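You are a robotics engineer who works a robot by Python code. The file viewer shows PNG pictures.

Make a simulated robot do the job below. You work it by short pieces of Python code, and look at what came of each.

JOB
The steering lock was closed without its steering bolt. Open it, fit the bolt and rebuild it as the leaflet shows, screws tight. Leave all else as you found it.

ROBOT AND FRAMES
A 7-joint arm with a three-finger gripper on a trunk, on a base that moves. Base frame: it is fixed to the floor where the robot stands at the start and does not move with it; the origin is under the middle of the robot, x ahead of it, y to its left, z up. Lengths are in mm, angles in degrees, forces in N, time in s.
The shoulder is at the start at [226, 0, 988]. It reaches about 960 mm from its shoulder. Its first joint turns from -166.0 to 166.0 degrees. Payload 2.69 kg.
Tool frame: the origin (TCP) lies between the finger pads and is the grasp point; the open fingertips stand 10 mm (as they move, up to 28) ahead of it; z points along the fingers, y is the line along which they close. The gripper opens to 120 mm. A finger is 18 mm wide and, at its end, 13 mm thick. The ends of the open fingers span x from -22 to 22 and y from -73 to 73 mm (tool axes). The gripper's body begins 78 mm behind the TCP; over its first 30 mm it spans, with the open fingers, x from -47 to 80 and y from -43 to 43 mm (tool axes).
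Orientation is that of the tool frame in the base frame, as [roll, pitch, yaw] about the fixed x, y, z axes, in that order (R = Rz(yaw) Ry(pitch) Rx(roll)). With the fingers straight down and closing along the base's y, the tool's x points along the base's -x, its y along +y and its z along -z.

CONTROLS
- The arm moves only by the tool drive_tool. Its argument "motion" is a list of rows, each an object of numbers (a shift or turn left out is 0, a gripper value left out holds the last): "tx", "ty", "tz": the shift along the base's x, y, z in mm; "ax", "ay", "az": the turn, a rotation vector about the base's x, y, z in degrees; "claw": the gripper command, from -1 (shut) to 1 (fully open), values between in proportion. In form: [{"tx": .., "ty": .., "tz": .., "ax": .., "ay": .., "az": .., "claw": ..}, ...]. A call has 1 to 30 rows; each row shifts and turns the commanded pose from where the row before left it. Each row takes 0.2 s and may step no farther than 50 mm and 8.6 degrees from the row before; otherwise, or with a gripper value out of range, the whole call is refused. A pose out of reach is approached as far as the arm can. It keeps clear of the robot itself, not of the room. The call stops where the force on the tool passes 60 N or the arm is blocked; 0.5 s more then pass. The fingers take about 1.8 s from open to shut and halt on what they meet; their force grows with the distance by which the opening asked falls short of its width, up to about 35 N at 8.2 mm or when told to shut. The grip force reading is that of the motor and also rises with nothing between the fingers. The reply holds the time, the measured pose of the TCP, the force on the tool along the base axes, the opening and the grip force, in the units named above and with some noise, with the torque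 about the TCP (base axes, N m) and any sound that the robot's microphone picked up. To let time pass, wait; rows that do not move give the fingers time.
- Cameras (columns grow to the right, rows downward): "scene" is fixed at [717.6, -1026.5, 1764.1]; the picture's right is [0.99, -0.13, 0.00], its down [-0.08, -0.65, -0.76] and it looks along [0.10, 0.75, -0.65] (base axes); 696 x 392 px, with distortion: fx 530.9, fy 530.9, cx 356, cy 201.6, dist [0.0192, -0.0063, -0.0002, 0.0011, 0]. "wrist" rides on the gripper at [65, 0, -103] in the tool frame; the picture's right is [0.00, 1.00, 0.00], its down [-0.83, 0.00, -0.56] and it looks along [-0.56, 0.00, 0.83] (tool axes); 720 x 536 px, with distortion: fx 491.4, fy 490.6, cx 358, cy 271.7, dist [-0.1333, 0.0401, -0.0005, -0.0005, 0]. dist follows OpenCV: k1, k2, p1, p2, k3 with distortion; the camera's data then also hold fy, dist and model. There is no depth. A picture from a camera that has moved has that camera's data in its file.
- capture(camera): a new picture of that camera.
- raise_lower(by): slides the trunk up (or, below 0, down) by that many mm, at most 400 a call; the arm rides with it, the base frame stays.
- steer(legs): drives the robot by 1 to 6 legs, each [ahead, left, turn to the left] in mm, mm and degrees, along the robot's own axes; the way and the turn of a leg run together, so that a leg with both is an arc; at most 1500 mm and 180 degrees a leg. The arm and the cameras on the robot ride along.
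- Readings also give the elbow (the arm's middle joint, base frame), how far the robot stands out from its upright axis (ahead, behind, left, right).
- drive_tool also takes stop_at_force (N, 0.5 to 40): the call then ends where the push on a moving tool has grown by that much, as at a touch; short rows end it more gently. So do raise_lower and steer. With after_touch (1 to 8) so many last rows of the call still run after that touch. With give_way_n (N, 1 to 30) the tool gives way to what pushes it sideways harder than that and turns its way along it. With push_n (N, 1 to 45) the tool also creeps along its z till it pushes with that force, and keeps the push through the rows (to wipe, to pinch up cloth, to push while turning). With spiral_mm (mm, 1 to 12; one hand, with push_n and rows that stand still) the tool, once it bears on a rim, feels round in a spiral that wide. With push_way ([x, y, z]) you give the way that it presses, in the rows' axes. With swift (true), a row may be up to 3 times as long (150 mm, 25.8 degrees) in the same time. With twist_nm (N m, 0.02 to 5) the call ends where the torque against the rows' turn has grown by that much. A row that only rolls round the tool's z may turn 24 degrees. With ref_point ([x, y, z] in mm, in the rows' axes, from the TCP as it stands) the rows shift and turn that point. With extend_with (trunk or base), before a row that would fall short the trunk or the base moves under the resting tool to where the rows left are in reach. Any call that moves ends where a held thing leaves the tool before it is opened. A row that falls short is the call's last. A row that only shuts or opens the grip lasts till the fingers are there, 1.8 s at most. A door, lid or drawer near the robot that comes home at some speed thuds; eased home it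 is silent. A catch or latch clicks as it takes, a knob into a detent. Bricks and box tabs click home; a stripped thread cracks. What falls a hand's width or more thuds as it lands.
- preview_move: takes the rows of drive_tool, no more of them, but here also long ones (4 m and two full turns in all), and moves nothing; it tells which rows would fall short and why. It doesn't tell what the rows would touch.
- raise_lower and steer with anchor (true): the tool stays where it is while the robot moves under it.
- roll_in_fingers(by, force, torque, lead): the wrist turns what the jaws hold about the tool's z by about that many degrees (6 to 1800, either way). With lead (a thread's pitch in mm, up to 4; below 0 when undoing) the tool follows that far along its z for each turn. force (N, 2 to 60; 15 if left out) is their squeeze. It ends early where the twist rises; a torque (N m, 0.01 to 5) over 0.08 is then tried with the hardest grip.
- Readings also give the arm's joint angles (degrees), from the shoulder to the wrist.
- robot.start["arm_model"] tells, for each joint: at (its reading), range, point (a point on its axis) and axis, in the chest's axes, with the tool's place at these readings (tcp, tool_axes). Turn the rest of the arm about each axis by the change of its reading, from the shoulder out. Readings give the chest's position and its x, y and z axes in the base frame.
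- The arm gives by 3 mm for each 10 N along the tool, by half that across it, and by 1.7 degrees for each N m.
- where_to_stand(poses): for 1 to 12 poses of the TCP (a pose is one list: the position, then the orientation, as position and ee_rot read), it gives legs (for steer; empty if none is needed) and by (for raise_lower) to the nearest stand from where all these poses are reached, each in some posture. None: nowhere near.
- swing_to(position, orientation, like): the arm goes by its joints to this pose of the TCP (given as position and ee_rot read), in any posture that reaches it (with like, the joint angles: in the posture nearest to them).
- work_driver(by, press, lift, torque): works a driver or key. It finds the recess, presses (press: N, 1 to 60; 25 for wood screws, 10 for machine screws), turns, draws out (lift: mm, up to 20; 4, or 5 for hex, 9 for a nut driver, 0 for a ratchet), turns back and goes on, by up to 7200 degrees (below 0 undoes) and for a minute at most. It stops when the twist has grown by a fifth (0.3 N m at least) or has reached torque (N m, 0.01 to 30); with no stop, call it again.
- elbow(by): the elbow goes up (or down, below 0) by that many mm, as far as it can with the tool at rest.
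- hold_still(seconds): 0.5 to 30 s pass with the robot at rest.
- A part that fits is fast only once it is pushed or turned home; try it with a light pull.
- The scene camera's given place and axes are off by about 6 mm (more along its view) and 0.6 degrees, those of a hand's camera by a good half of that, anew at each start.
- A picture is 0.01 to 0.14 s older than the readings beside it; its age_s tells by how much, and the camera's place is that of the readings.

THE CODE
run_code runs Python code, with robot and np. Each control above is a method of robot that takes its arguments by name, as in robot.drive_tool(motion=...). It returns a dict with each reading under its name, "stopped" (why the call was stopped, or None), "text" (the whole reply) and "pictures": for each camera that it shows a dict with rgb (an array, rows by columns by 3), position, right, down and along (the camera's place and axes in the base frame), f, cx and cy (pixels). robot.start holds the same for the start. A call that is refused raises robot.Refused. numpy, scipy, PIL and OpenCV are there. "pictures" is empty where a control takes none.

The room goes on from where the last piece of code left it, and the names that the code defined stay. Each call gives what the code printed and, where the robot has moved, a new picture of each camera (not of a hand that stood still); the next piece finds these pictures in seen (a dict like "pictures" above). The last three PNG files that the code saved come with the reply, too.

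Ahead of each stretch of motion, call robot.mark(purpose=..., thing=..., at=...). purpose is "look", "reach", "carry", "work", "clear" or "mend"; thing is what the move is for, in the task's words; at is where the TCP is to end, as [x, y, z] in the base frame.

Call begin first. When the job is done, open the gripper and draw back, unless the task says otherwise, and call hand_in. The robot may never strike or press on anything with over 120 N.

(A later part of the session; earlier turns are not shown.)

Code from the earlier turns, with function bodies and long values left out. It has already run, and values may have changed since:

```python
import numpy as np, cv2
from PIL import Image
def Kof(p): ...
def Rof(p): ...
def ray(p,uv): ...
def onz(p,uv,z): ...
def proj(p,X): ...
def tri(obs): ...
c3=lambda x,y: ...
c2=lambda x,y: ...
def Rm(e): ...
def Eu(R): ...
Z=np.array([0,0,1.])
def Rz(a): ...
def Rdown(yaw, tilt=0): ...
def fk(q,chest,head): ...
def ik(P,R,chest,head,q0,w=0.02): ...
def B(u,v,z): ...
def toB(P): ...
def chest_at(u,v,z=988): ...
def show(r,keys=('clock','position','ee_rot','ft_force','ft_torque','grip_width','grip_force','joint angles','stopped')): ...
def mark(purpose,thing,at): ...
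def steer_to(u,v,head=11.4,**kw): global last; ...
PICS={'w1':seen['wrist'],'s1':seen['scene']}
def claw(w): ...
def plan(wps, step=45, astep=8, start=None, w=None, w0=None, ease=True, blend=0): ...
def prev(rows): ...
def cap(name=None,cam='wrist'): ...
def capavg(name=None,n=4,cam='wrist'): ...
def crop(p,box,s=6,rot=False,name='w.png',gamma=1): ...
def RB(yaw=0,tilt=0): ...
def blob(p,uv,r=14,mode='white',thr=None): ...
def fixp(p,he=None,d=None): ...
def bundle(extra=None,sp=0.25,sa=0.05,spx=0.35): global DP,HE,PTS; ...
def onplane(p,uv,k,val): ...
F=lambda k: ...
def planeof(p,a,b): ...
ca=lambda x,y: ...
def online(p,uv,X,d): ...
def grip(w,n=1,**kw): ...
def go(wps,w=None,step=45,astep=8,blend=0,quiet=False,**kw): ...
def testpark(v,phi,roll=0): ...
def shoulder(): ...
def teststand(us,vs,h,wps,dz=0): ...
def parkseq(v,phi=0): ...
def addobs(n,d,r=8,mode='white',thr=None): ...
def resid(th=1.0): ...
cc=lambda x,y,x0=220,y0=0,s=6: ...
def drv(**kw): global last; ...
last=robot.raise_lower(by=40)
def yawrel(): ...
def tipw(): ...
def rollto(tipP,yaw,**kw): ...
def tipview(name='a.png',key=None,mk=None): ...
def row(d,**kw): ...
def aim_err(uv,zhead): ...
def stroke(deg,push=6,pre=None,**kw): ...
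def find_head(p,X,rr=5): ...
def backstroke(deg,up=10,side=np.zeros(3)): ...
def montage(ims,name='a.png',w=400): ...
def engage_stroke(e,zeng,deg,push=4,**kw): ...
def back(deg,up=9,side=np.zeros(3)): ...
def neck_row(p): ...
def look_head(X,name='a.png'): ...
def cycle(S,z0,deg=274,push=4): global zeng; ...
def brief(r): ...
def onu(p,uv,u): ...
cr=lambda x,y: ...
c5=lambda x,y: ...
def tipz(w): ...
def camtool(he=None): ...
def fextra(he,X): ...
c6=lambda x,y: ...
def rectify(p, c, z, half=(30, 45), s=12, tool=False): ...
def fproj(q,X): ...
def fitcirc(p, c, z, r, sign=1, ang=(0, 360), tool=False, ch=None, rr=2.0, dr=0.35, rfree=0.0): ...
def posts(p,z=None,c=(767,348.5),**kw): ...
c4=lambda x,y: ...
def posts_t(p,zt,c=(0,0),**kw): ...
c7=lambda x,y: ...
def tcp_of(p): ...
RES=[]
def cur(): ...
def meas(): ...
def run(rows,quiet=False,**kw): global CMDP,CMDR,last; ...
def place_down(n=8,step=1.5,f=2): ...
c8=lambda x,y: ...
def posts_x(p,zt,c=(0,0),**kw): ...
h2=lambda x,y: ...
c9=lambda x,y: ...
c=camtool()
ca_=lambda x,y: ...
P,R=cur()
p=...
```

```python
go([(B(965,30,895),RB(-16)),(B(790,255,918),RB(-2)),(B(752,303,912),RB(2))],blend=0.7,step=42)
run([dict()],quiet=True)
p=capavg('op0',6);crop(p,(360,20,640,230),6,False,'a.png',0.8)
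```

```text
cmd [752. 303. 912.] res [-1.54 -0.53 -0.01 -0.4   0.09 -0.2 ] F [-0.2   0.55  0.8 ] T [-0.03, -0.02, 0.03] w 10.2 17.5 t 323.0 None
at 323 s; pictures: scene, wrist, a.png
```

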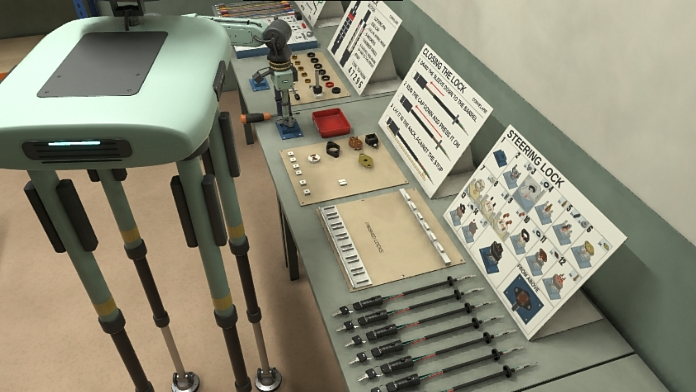

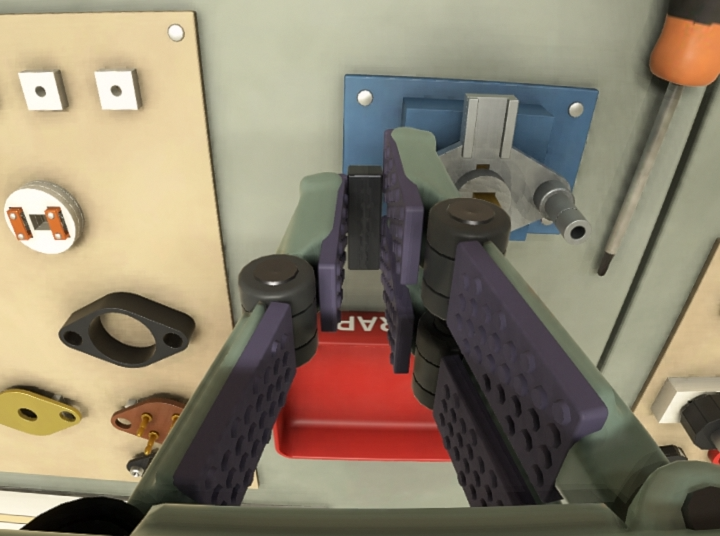

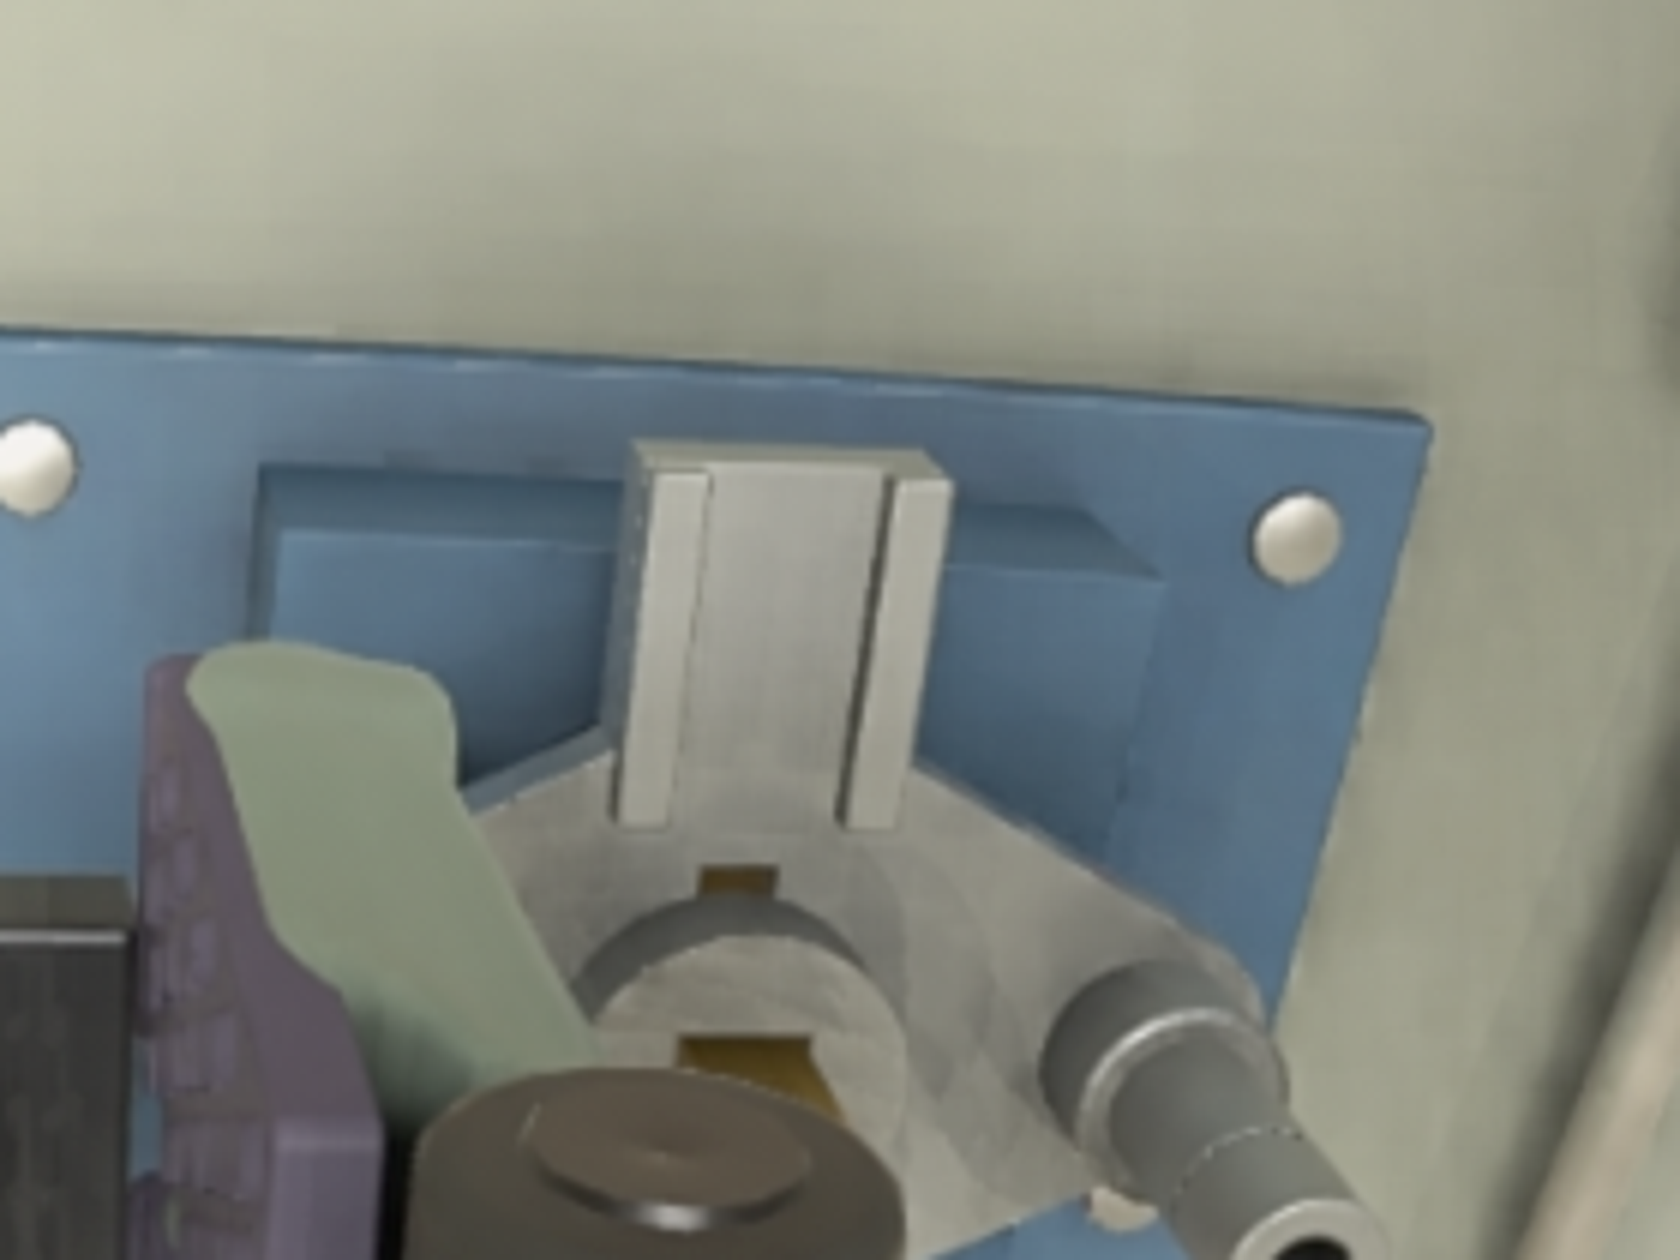

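```python
c=camtool();co=lambda x,y:cc(x,y,360,20,6)
ZW=843.2
Wl=np.array([onplane(c,co(*xy),2,912-ZW) for xy in [(652,473),(708,474),(668,826),(617,824),(895,480),(951,481),(896,828),(846,827)]]);print(Wl[:,:2])
print('cam foot',onplane(c,co(735,895),2,912-840.2),'cam top',[onplane(c,co(752,935),2,912-z)[:2] for z in (846,847,848)],'shaft',[(onplane(c,co(678,1037),2,912-z)[:2],onplane(c,co(810,1039),2,912-z)[:2]) for z in (847,)])
print('post',fitcirc(PICS['op0'],(-18,73.5),912-869.2,2.65,-1,tool=True,rr=3))
cy=lambda x,y:cc(x,y,220,30,6);m,yw,L=posts_t(PICS['y0'],902-869.2)
print('y0 rel',np.array([onplane(c,cy(*xy),2,902-ZW)[:2]-m for xy in [(720,96),(781,97),(998,98),(1058,99)]]))
print('fix screws',np.array([onplane(c,cy(*xy),2,902-807.3)[:2]-m for xy in [(192,157),(1601,217)]]))
crop(PICS['L2'],(445,90,595,210),11,True,'a.png',0.9)
crop(PICS['L2'],(90,415,250,536),10,True,'b.png',0.6)
# rectified 'from above' picture out of the scene camera
acc=np.mean([cap(None,'scene')['rgb'] for i in range(12)],0).astype(np.uint8)
src=np.float32([[460+x/12-.5,235+y/12-.5] for x,y in [(715,462),(1008,846),(793,1074),(518,690)]])
dst=np.float32([[100,100],[100+1090,100],[100+1090,100+710],[100,100+710]])
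im=cv2.warpPerspective(acc,cv2.getPerspectiveTransform(src,dst),(1300,1050),flags=cv2.INTER_CUBIC);Image.fromarray((255*(im/255.)**.7).astype(np.uint8)).save('c.png')
```

```text
[[19.53 36.49]
 [19.56 39.8 ]
 [-2.22 40.01]
 [-2.14 36.8 ]
 [19.52 50.95]
 [19.57 54.32]
 [-2.05 54.42]
 [-2.05 51.23]]
cam foot [-7.91 45.65 71.8 ] cam top [array([-8.21, 45.49]), array([-7.79, 45.21]), array([-7.37, 44.93])] shaft [(array([-14.77,  41.44]), array([-14.78,  49.93]))]
post (array([-19.08,  75.16]), 2.65, np.float64(91.4))
posts(tool) (array([ -0.03, -28.28]), 2.65, np.float64(97.3)) (array([-0.24, 29.91]), 2.65, np.float64(86.6)) mid [-0.14  0.82] len 58.19 yaw -0.20
y0 rel [[38.22 -8.64]
 [38.18 -5.48]
 [38.2   5.78]
 [38.19  8.9 ]]
fix screws [[ 29.27 -43.73]
 [ 26.14  47.3 ]]
at 323 s; pictures: a.png, b.png, c.png
```

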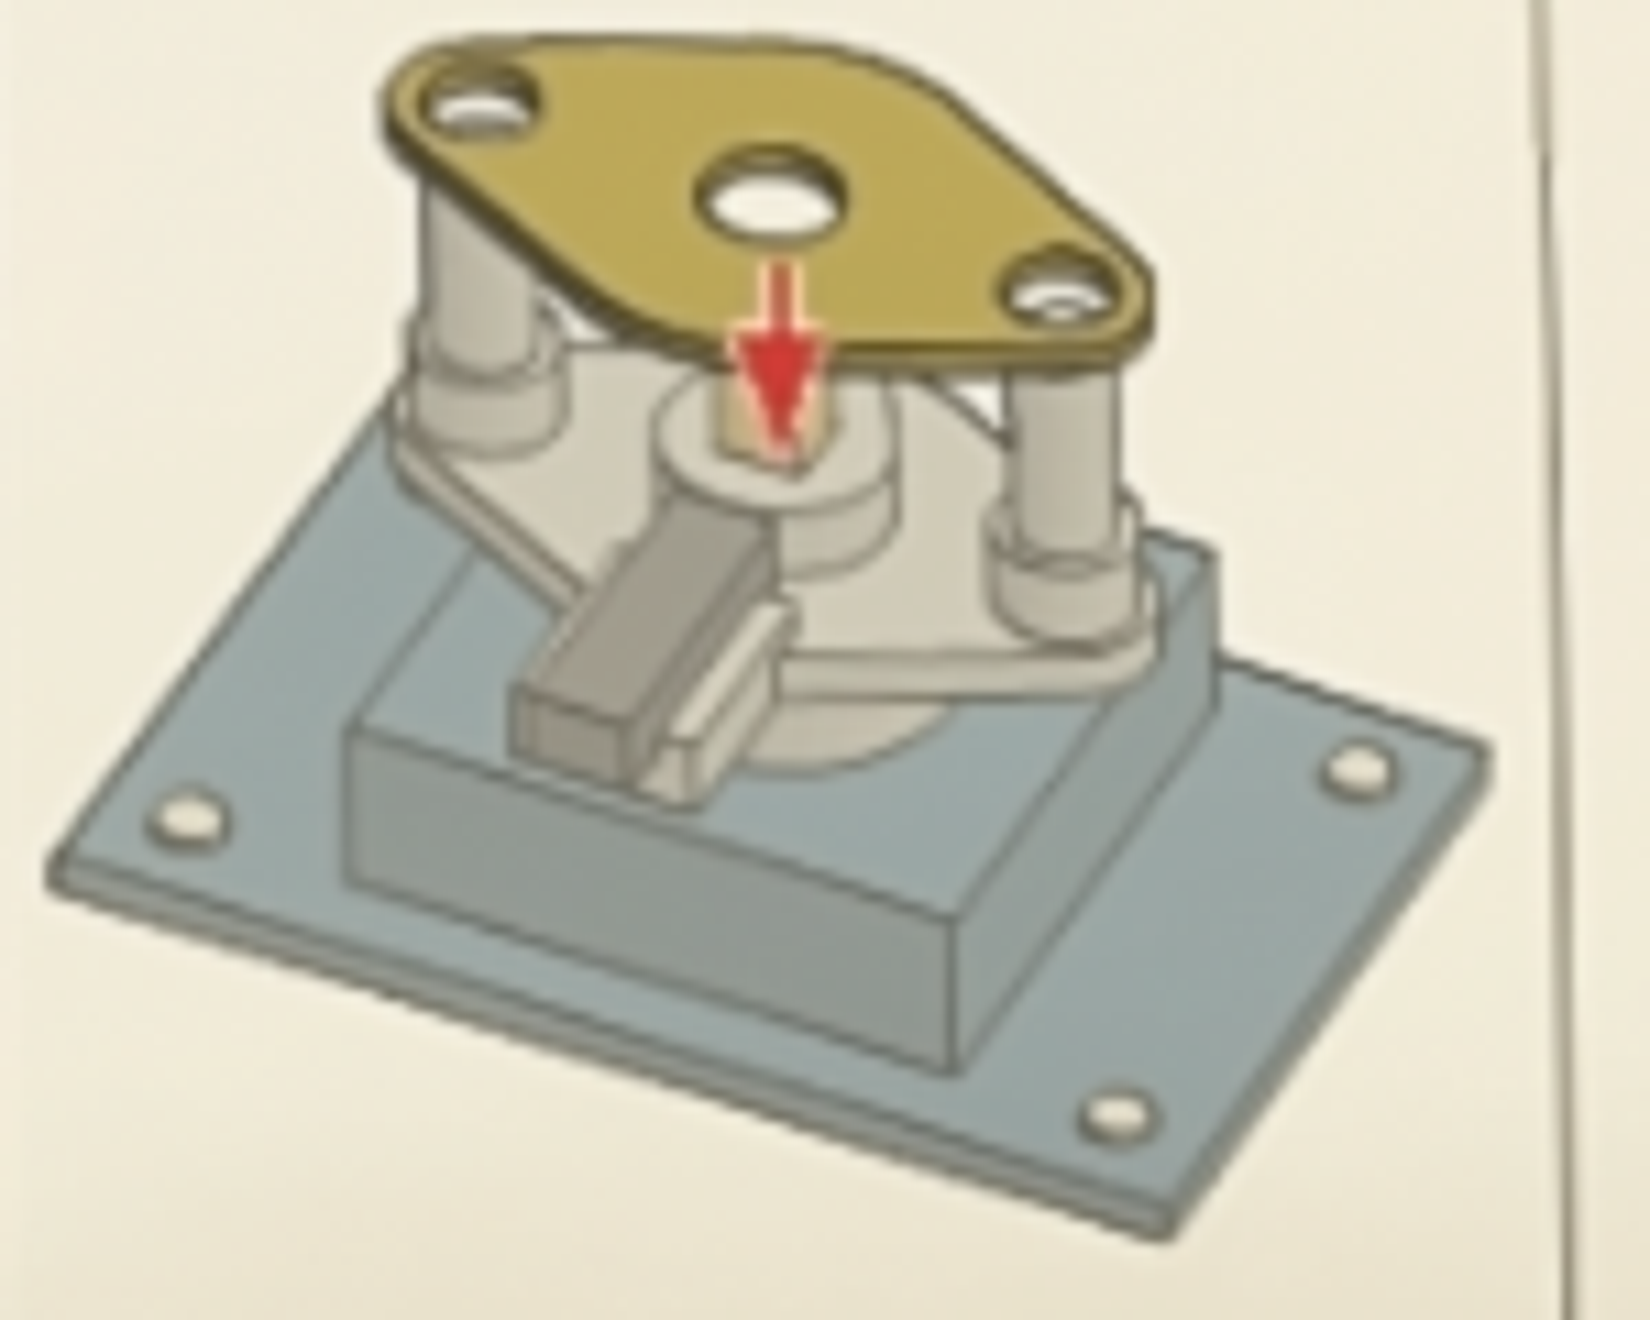

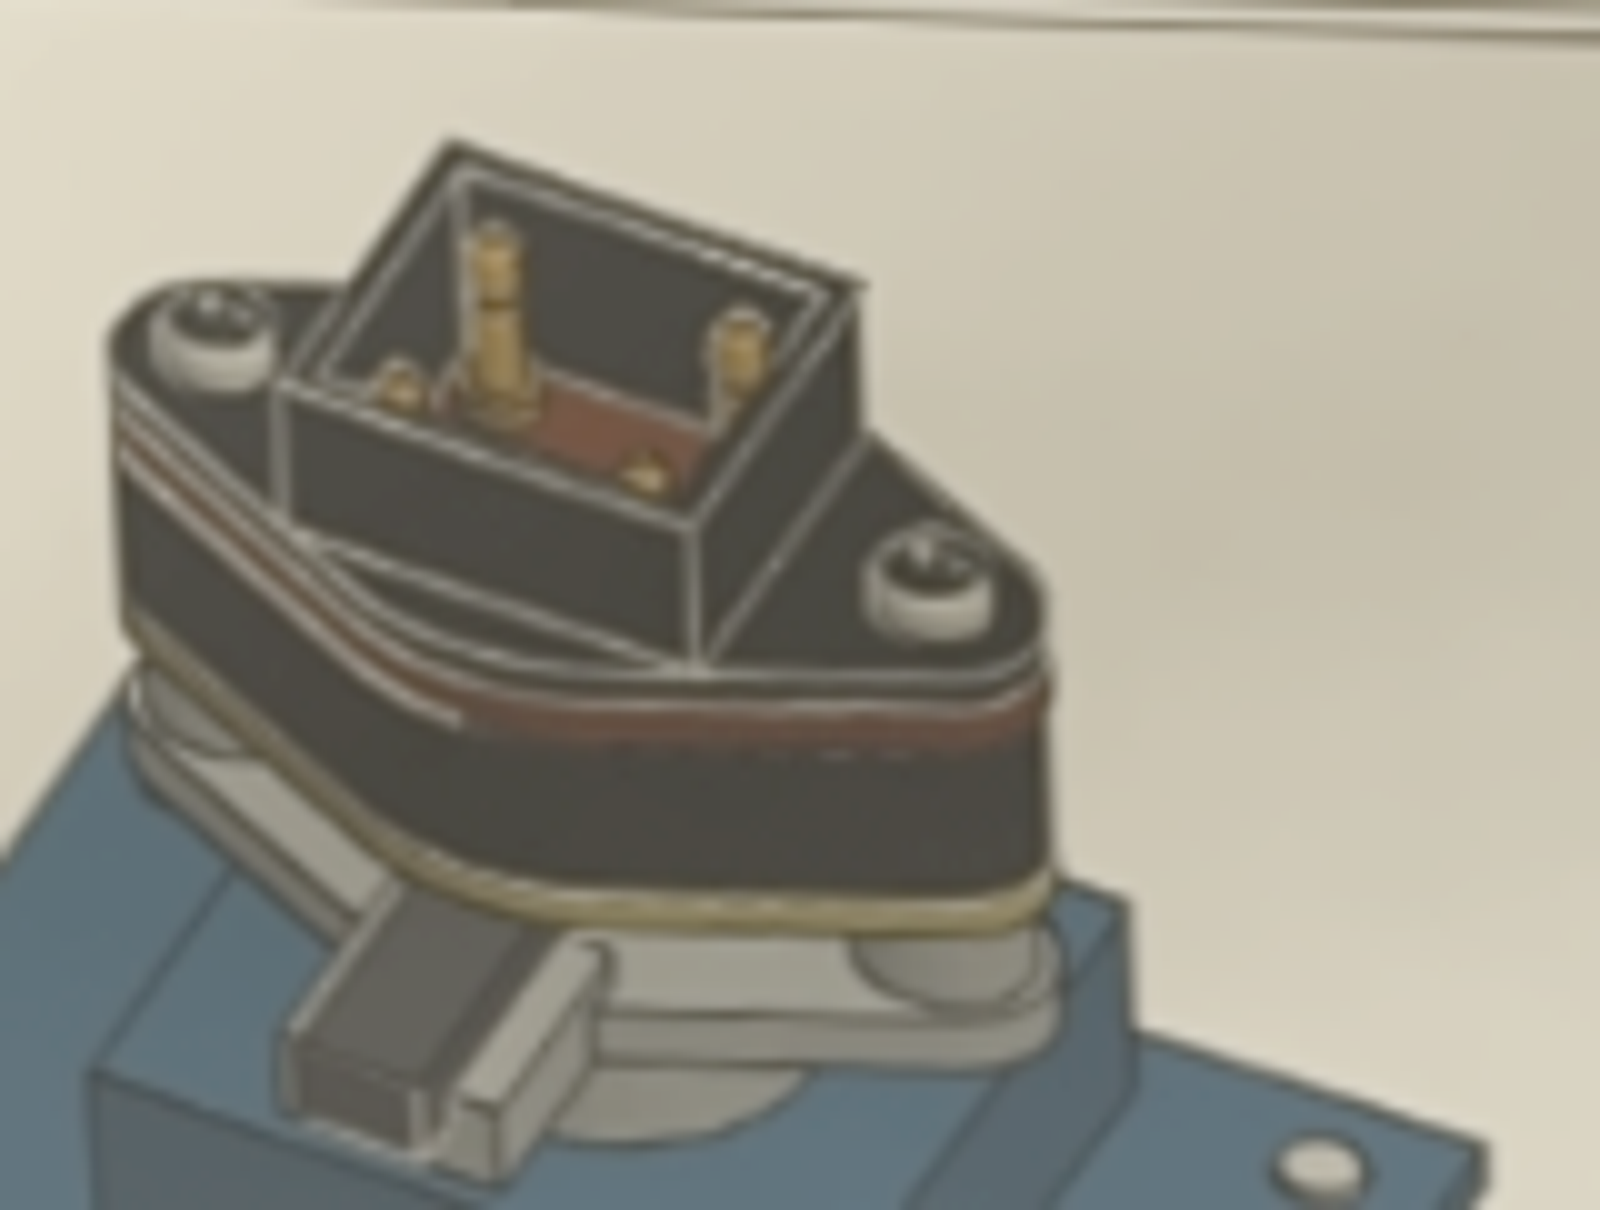

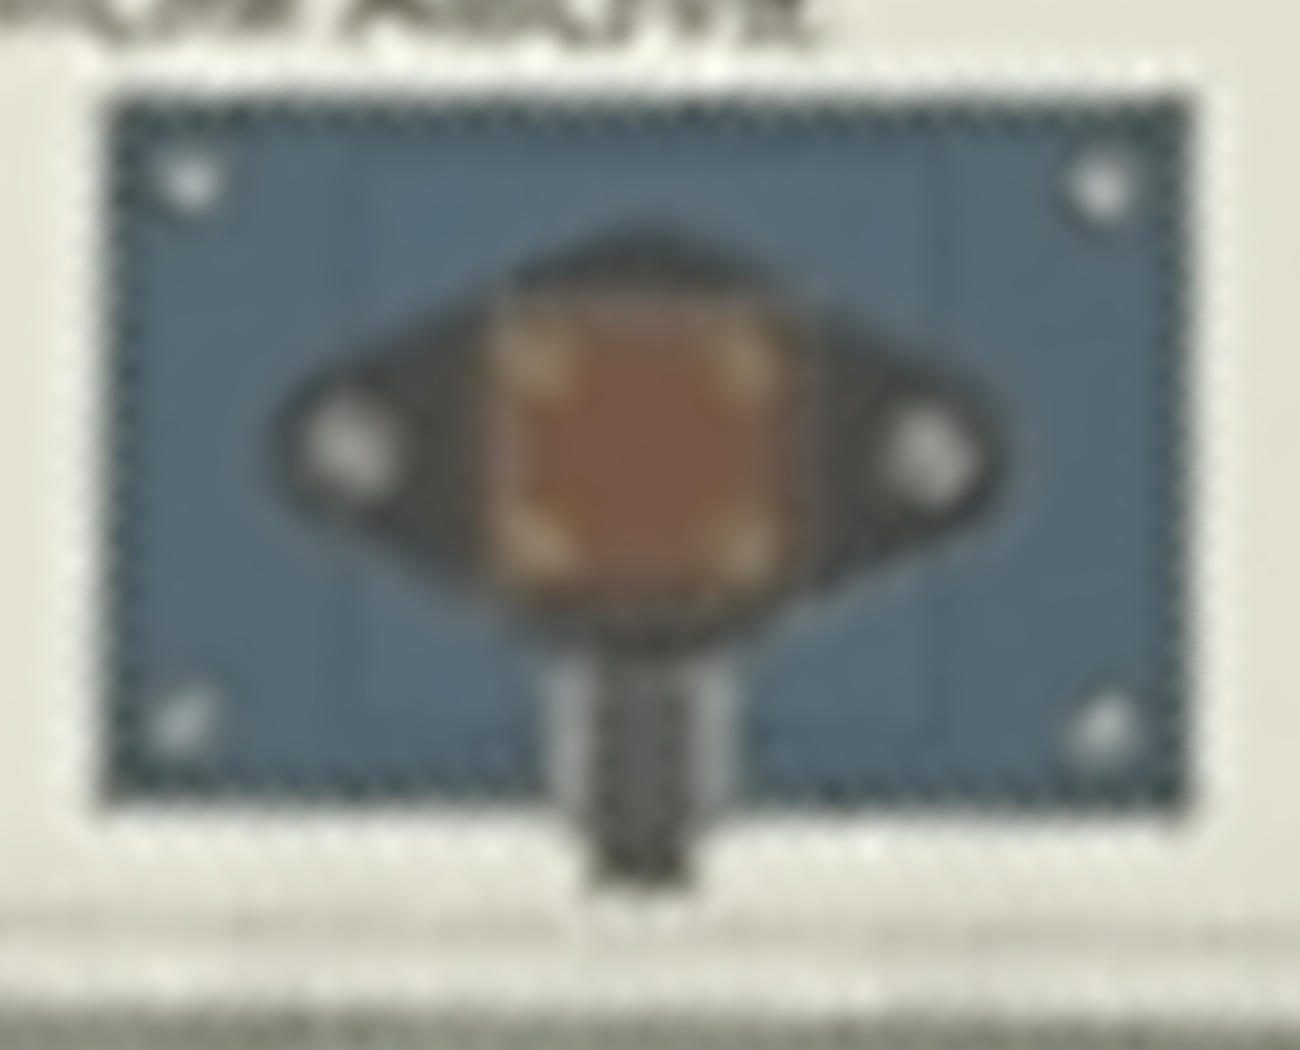

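```python
cb=lambda x,y:cc(x,y,290,130,8)
Q=np.array([onplane(c,cb(*xy),2,23.4) for xy in [(465,360),(740,360),(719,1117),(466,1117)]]);print(Q[:,:2],Q.mean(0),onplane(c,cb(600,286),2,31.4))
bx0=(Q[0,0]+Q[1,0])/2;by=Q.mean(0)[1];byaw=np.degrees(np.arctan2((Q[2,1]+Q[3,1]-Q[0,1]-Q[1,1])/2,31.5));print(bx0,by,byaw)
P,R=cur()
T=P+R@np.array([19.55+5.3-bx0,45.4-by,0]);T[2]=896;RL=RB(2.0+0.5-byaw)
print(toB(T))
run(plan([(T+B(3,-8,12),RL),(T,RL)],step=20,blend=0.4)+[dict()]*2)
p=capavg('op1',6);crop(p,(230,40,510,300),6,False,'a.png',0.8)
```

```text
[[  9.48  -4.92]
 [  9.53   4.6 ]
 [-22.04   4.76]
 [-22.07  -5.09]] [-6.27 -0.16 23.4 ] [ 9.04 -0.13 31.4 ]
9.505487202712185 -0.15970892879581022 -0.010632424991389881
[735.07 348.   896.  ]
cmd [735.07 348.   896.  ] res [-0.49  0.16 -0.08 -0.3   0.09 -0.31] F [ 0.27 -0.16 -0.3 ] T [0.0, -0.01, -0.01] w 10.2 17.7 t 324.5 None
    ['grip_force: 17.7']
at 325 s; pictures: scene, wrist, a.png
```

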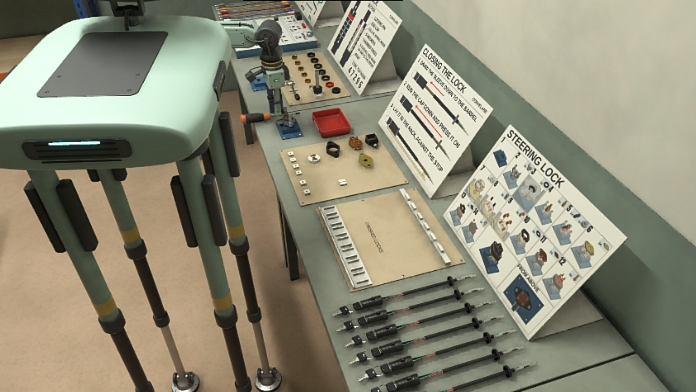

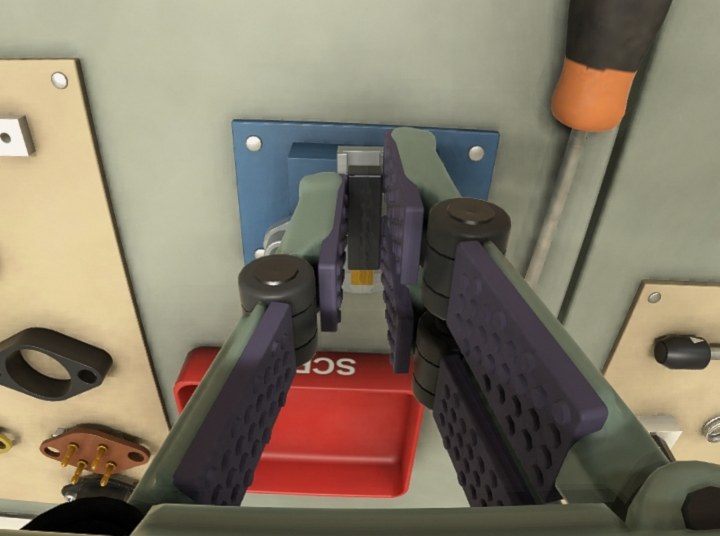

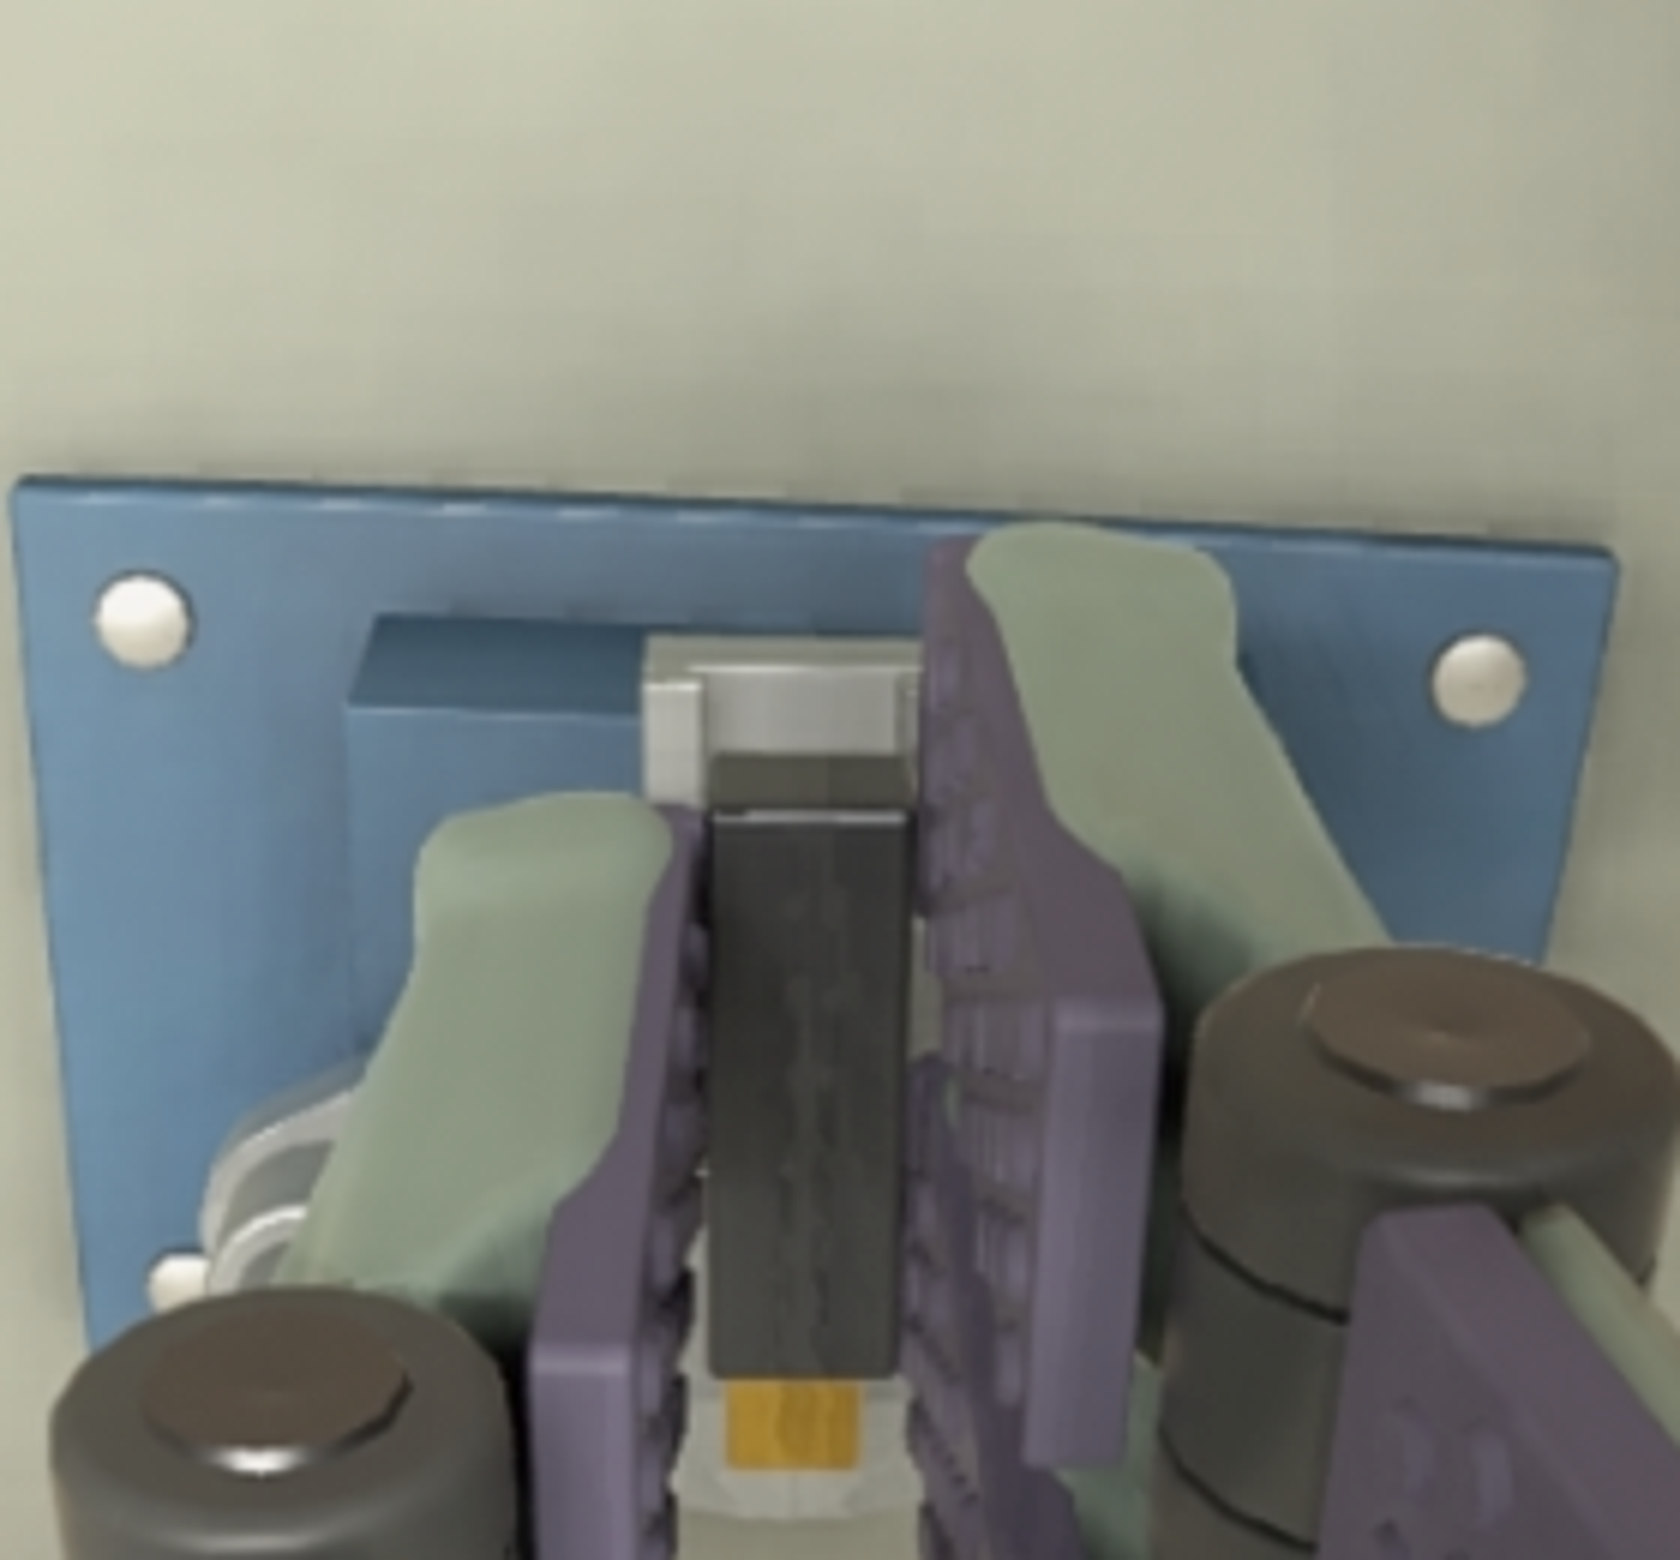

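```python
cq=lambda x,y:cc(x,y,230,40,6)
print('wall',[onplane(c,cq(*xy),2,896-ZW)[:2] for xy in [(644,682),(703,682),(903,683)]],'floor edge',onplane(c,cq(800,664),2,896-840.2)[:2])
print('shaft',[onplane(c,cq(*xy),2,896-859.8)[:2] for xy in [(726,1470),(860,1470)]])
crop(p,(328,138,398,188),22,False,'a.png',1.0)
```

```text
wall [array([ 4.78, -8.99]), array([ 4.78, -5.71]), array([4.78, 5.39])] floor edge [ 4.76 -0.3 ]
shaft [array([-37.11,  -4.41]), array([-37.08,   3.41])]
at 325 s; pictures: a.png
```

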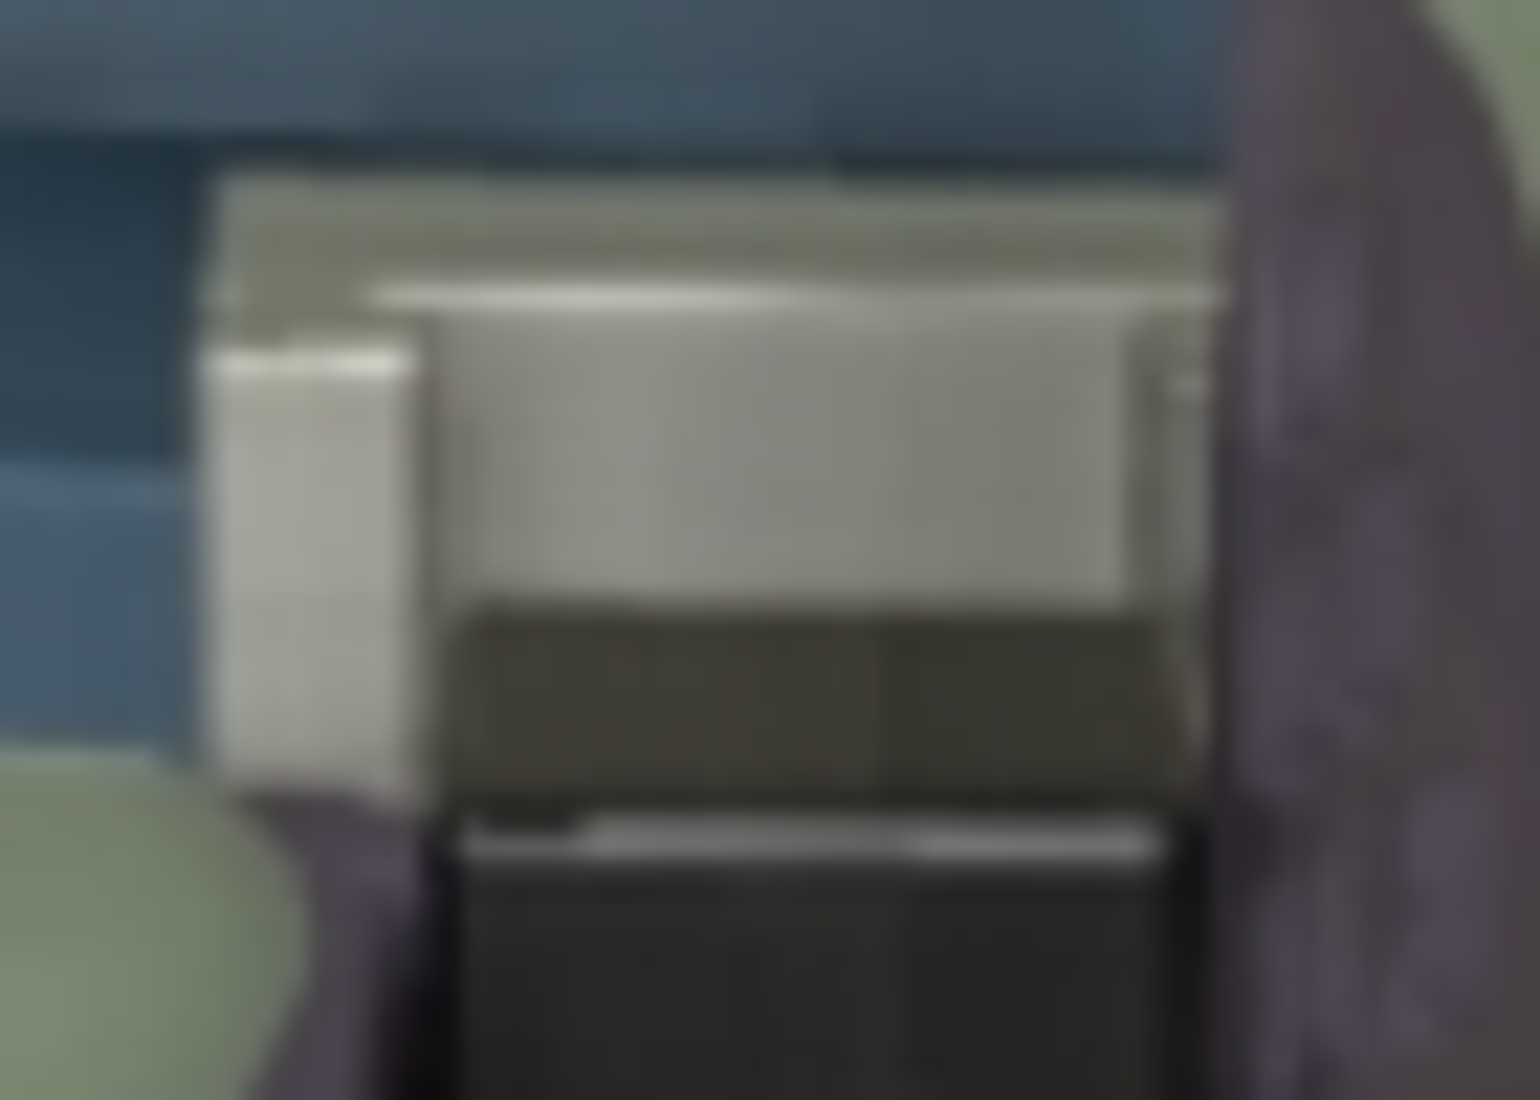

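```python
P,R=cur();T=P+R@np.array([0.5,-0.1,0]);T[2]=881
go([(T,Rz(-0.4)@R)],step=8,quiet=True)
place_down(n=8,step=1.6,f=2)
p=capavg('op2',6);crop(p,(290,110,440,320),7,False,'a.png',0.8)
```

```text
cmd [734.58 347.87 870.04] res [-0.05  1.34  0.   -0.39 -0.31 -0.51] F [ 0.49 -1.12  0.4 ] T [0.04, 0.0, -0.04] w 10.2 17.3 t 327.7 stopped in row 8: the force on the tool changed by as much a
at 328 s; pictures: scene, wrist, a.png
```

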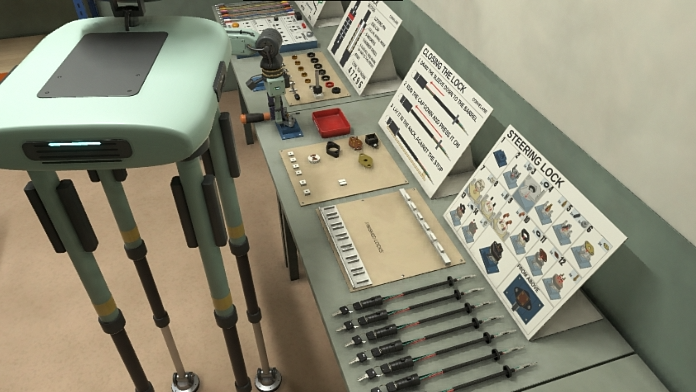

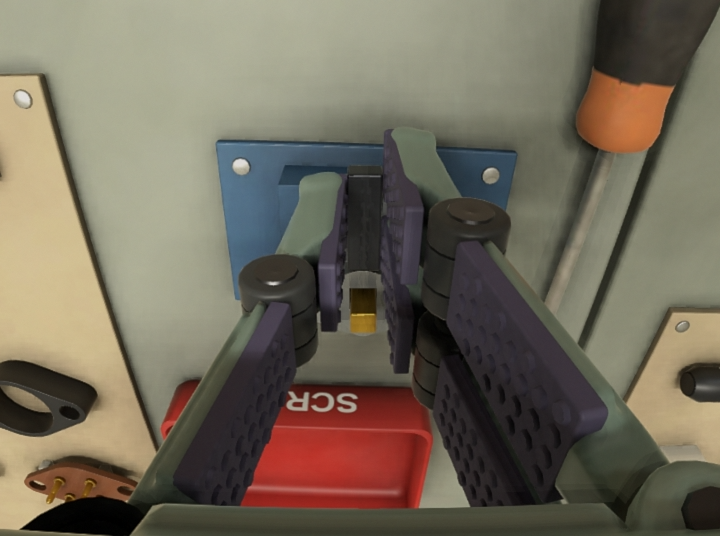

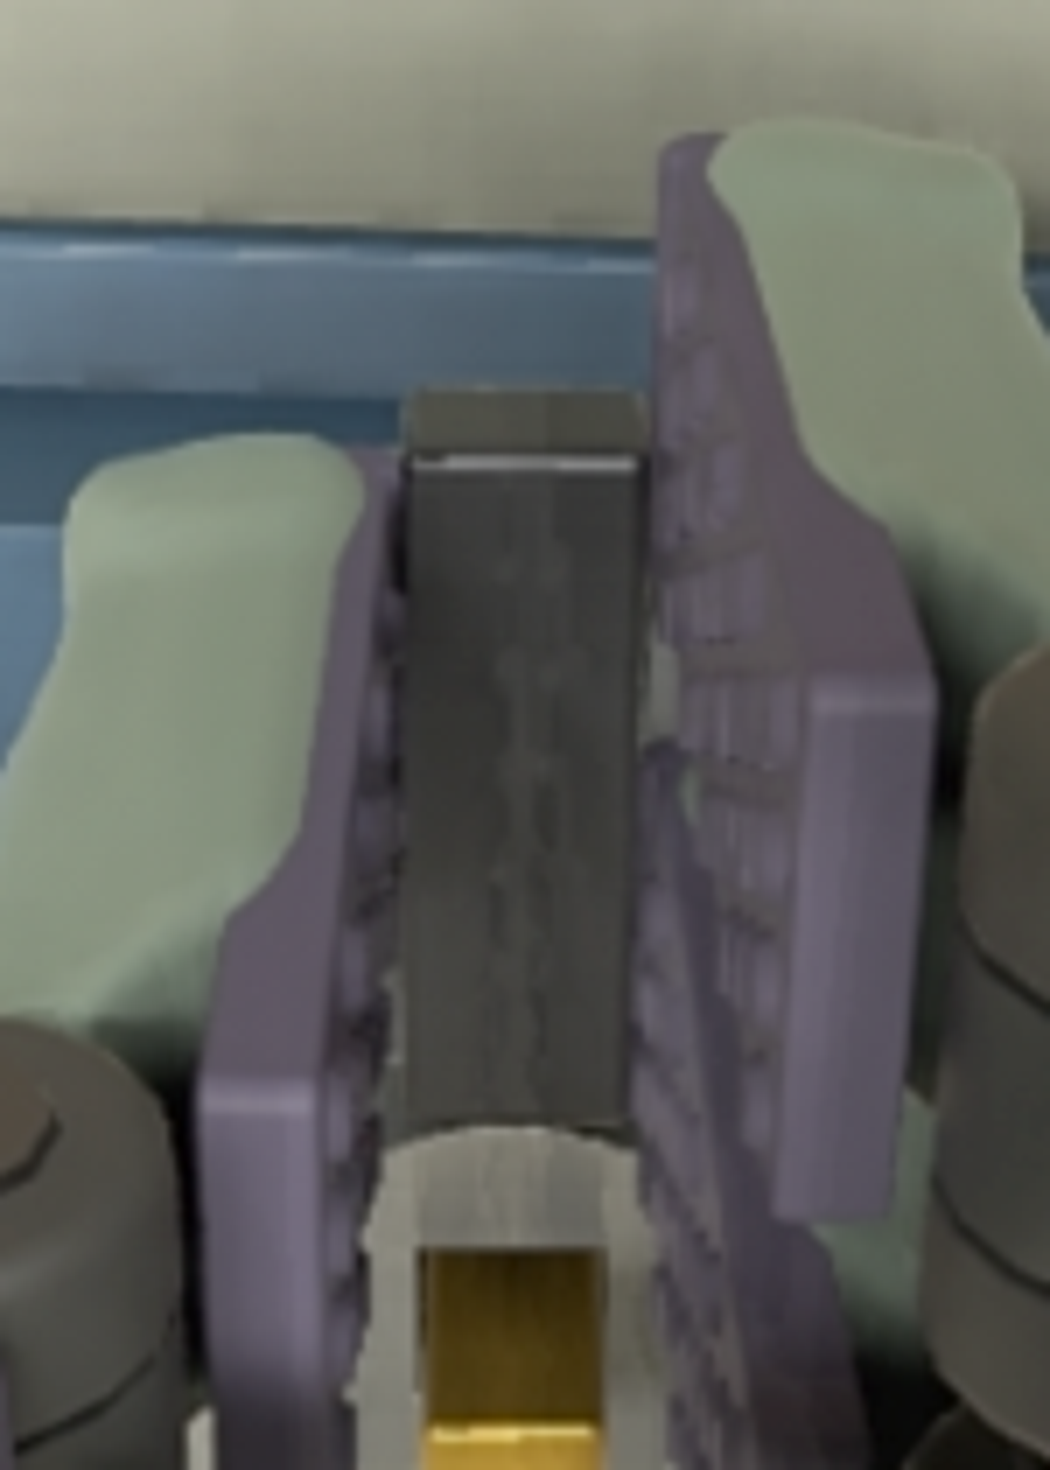

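```python
mark('clear','steering bolt',B(750,346,905))
P0=cur()[0]
run([dict(tz=0.4,claw=claw(18)),dict()],quiet=True)
rows=plan([(P0+Z*18,None),(B(757,347,906),None)],step=16,blend=0.4,w=83)+[dict()]
rows[0]['claw']=claw(18);rows[1]['claw']=claw(18)
run(rows)
p=capavg('op3',6);crop(p,(230,50,510,290),6,False,'a.png',0.8)
```

```text
cmd [757. 347. 906.] res [ 0.4   0.45  0.86 -0.39 -0.21 -0.51] F [-0.35  0.79 -1.2 ] T [-0.01, -0.01, -0.02] w 82.9 1.0 t 329.9 None
at 330 s; pictures: scene, wrist, a.png
```

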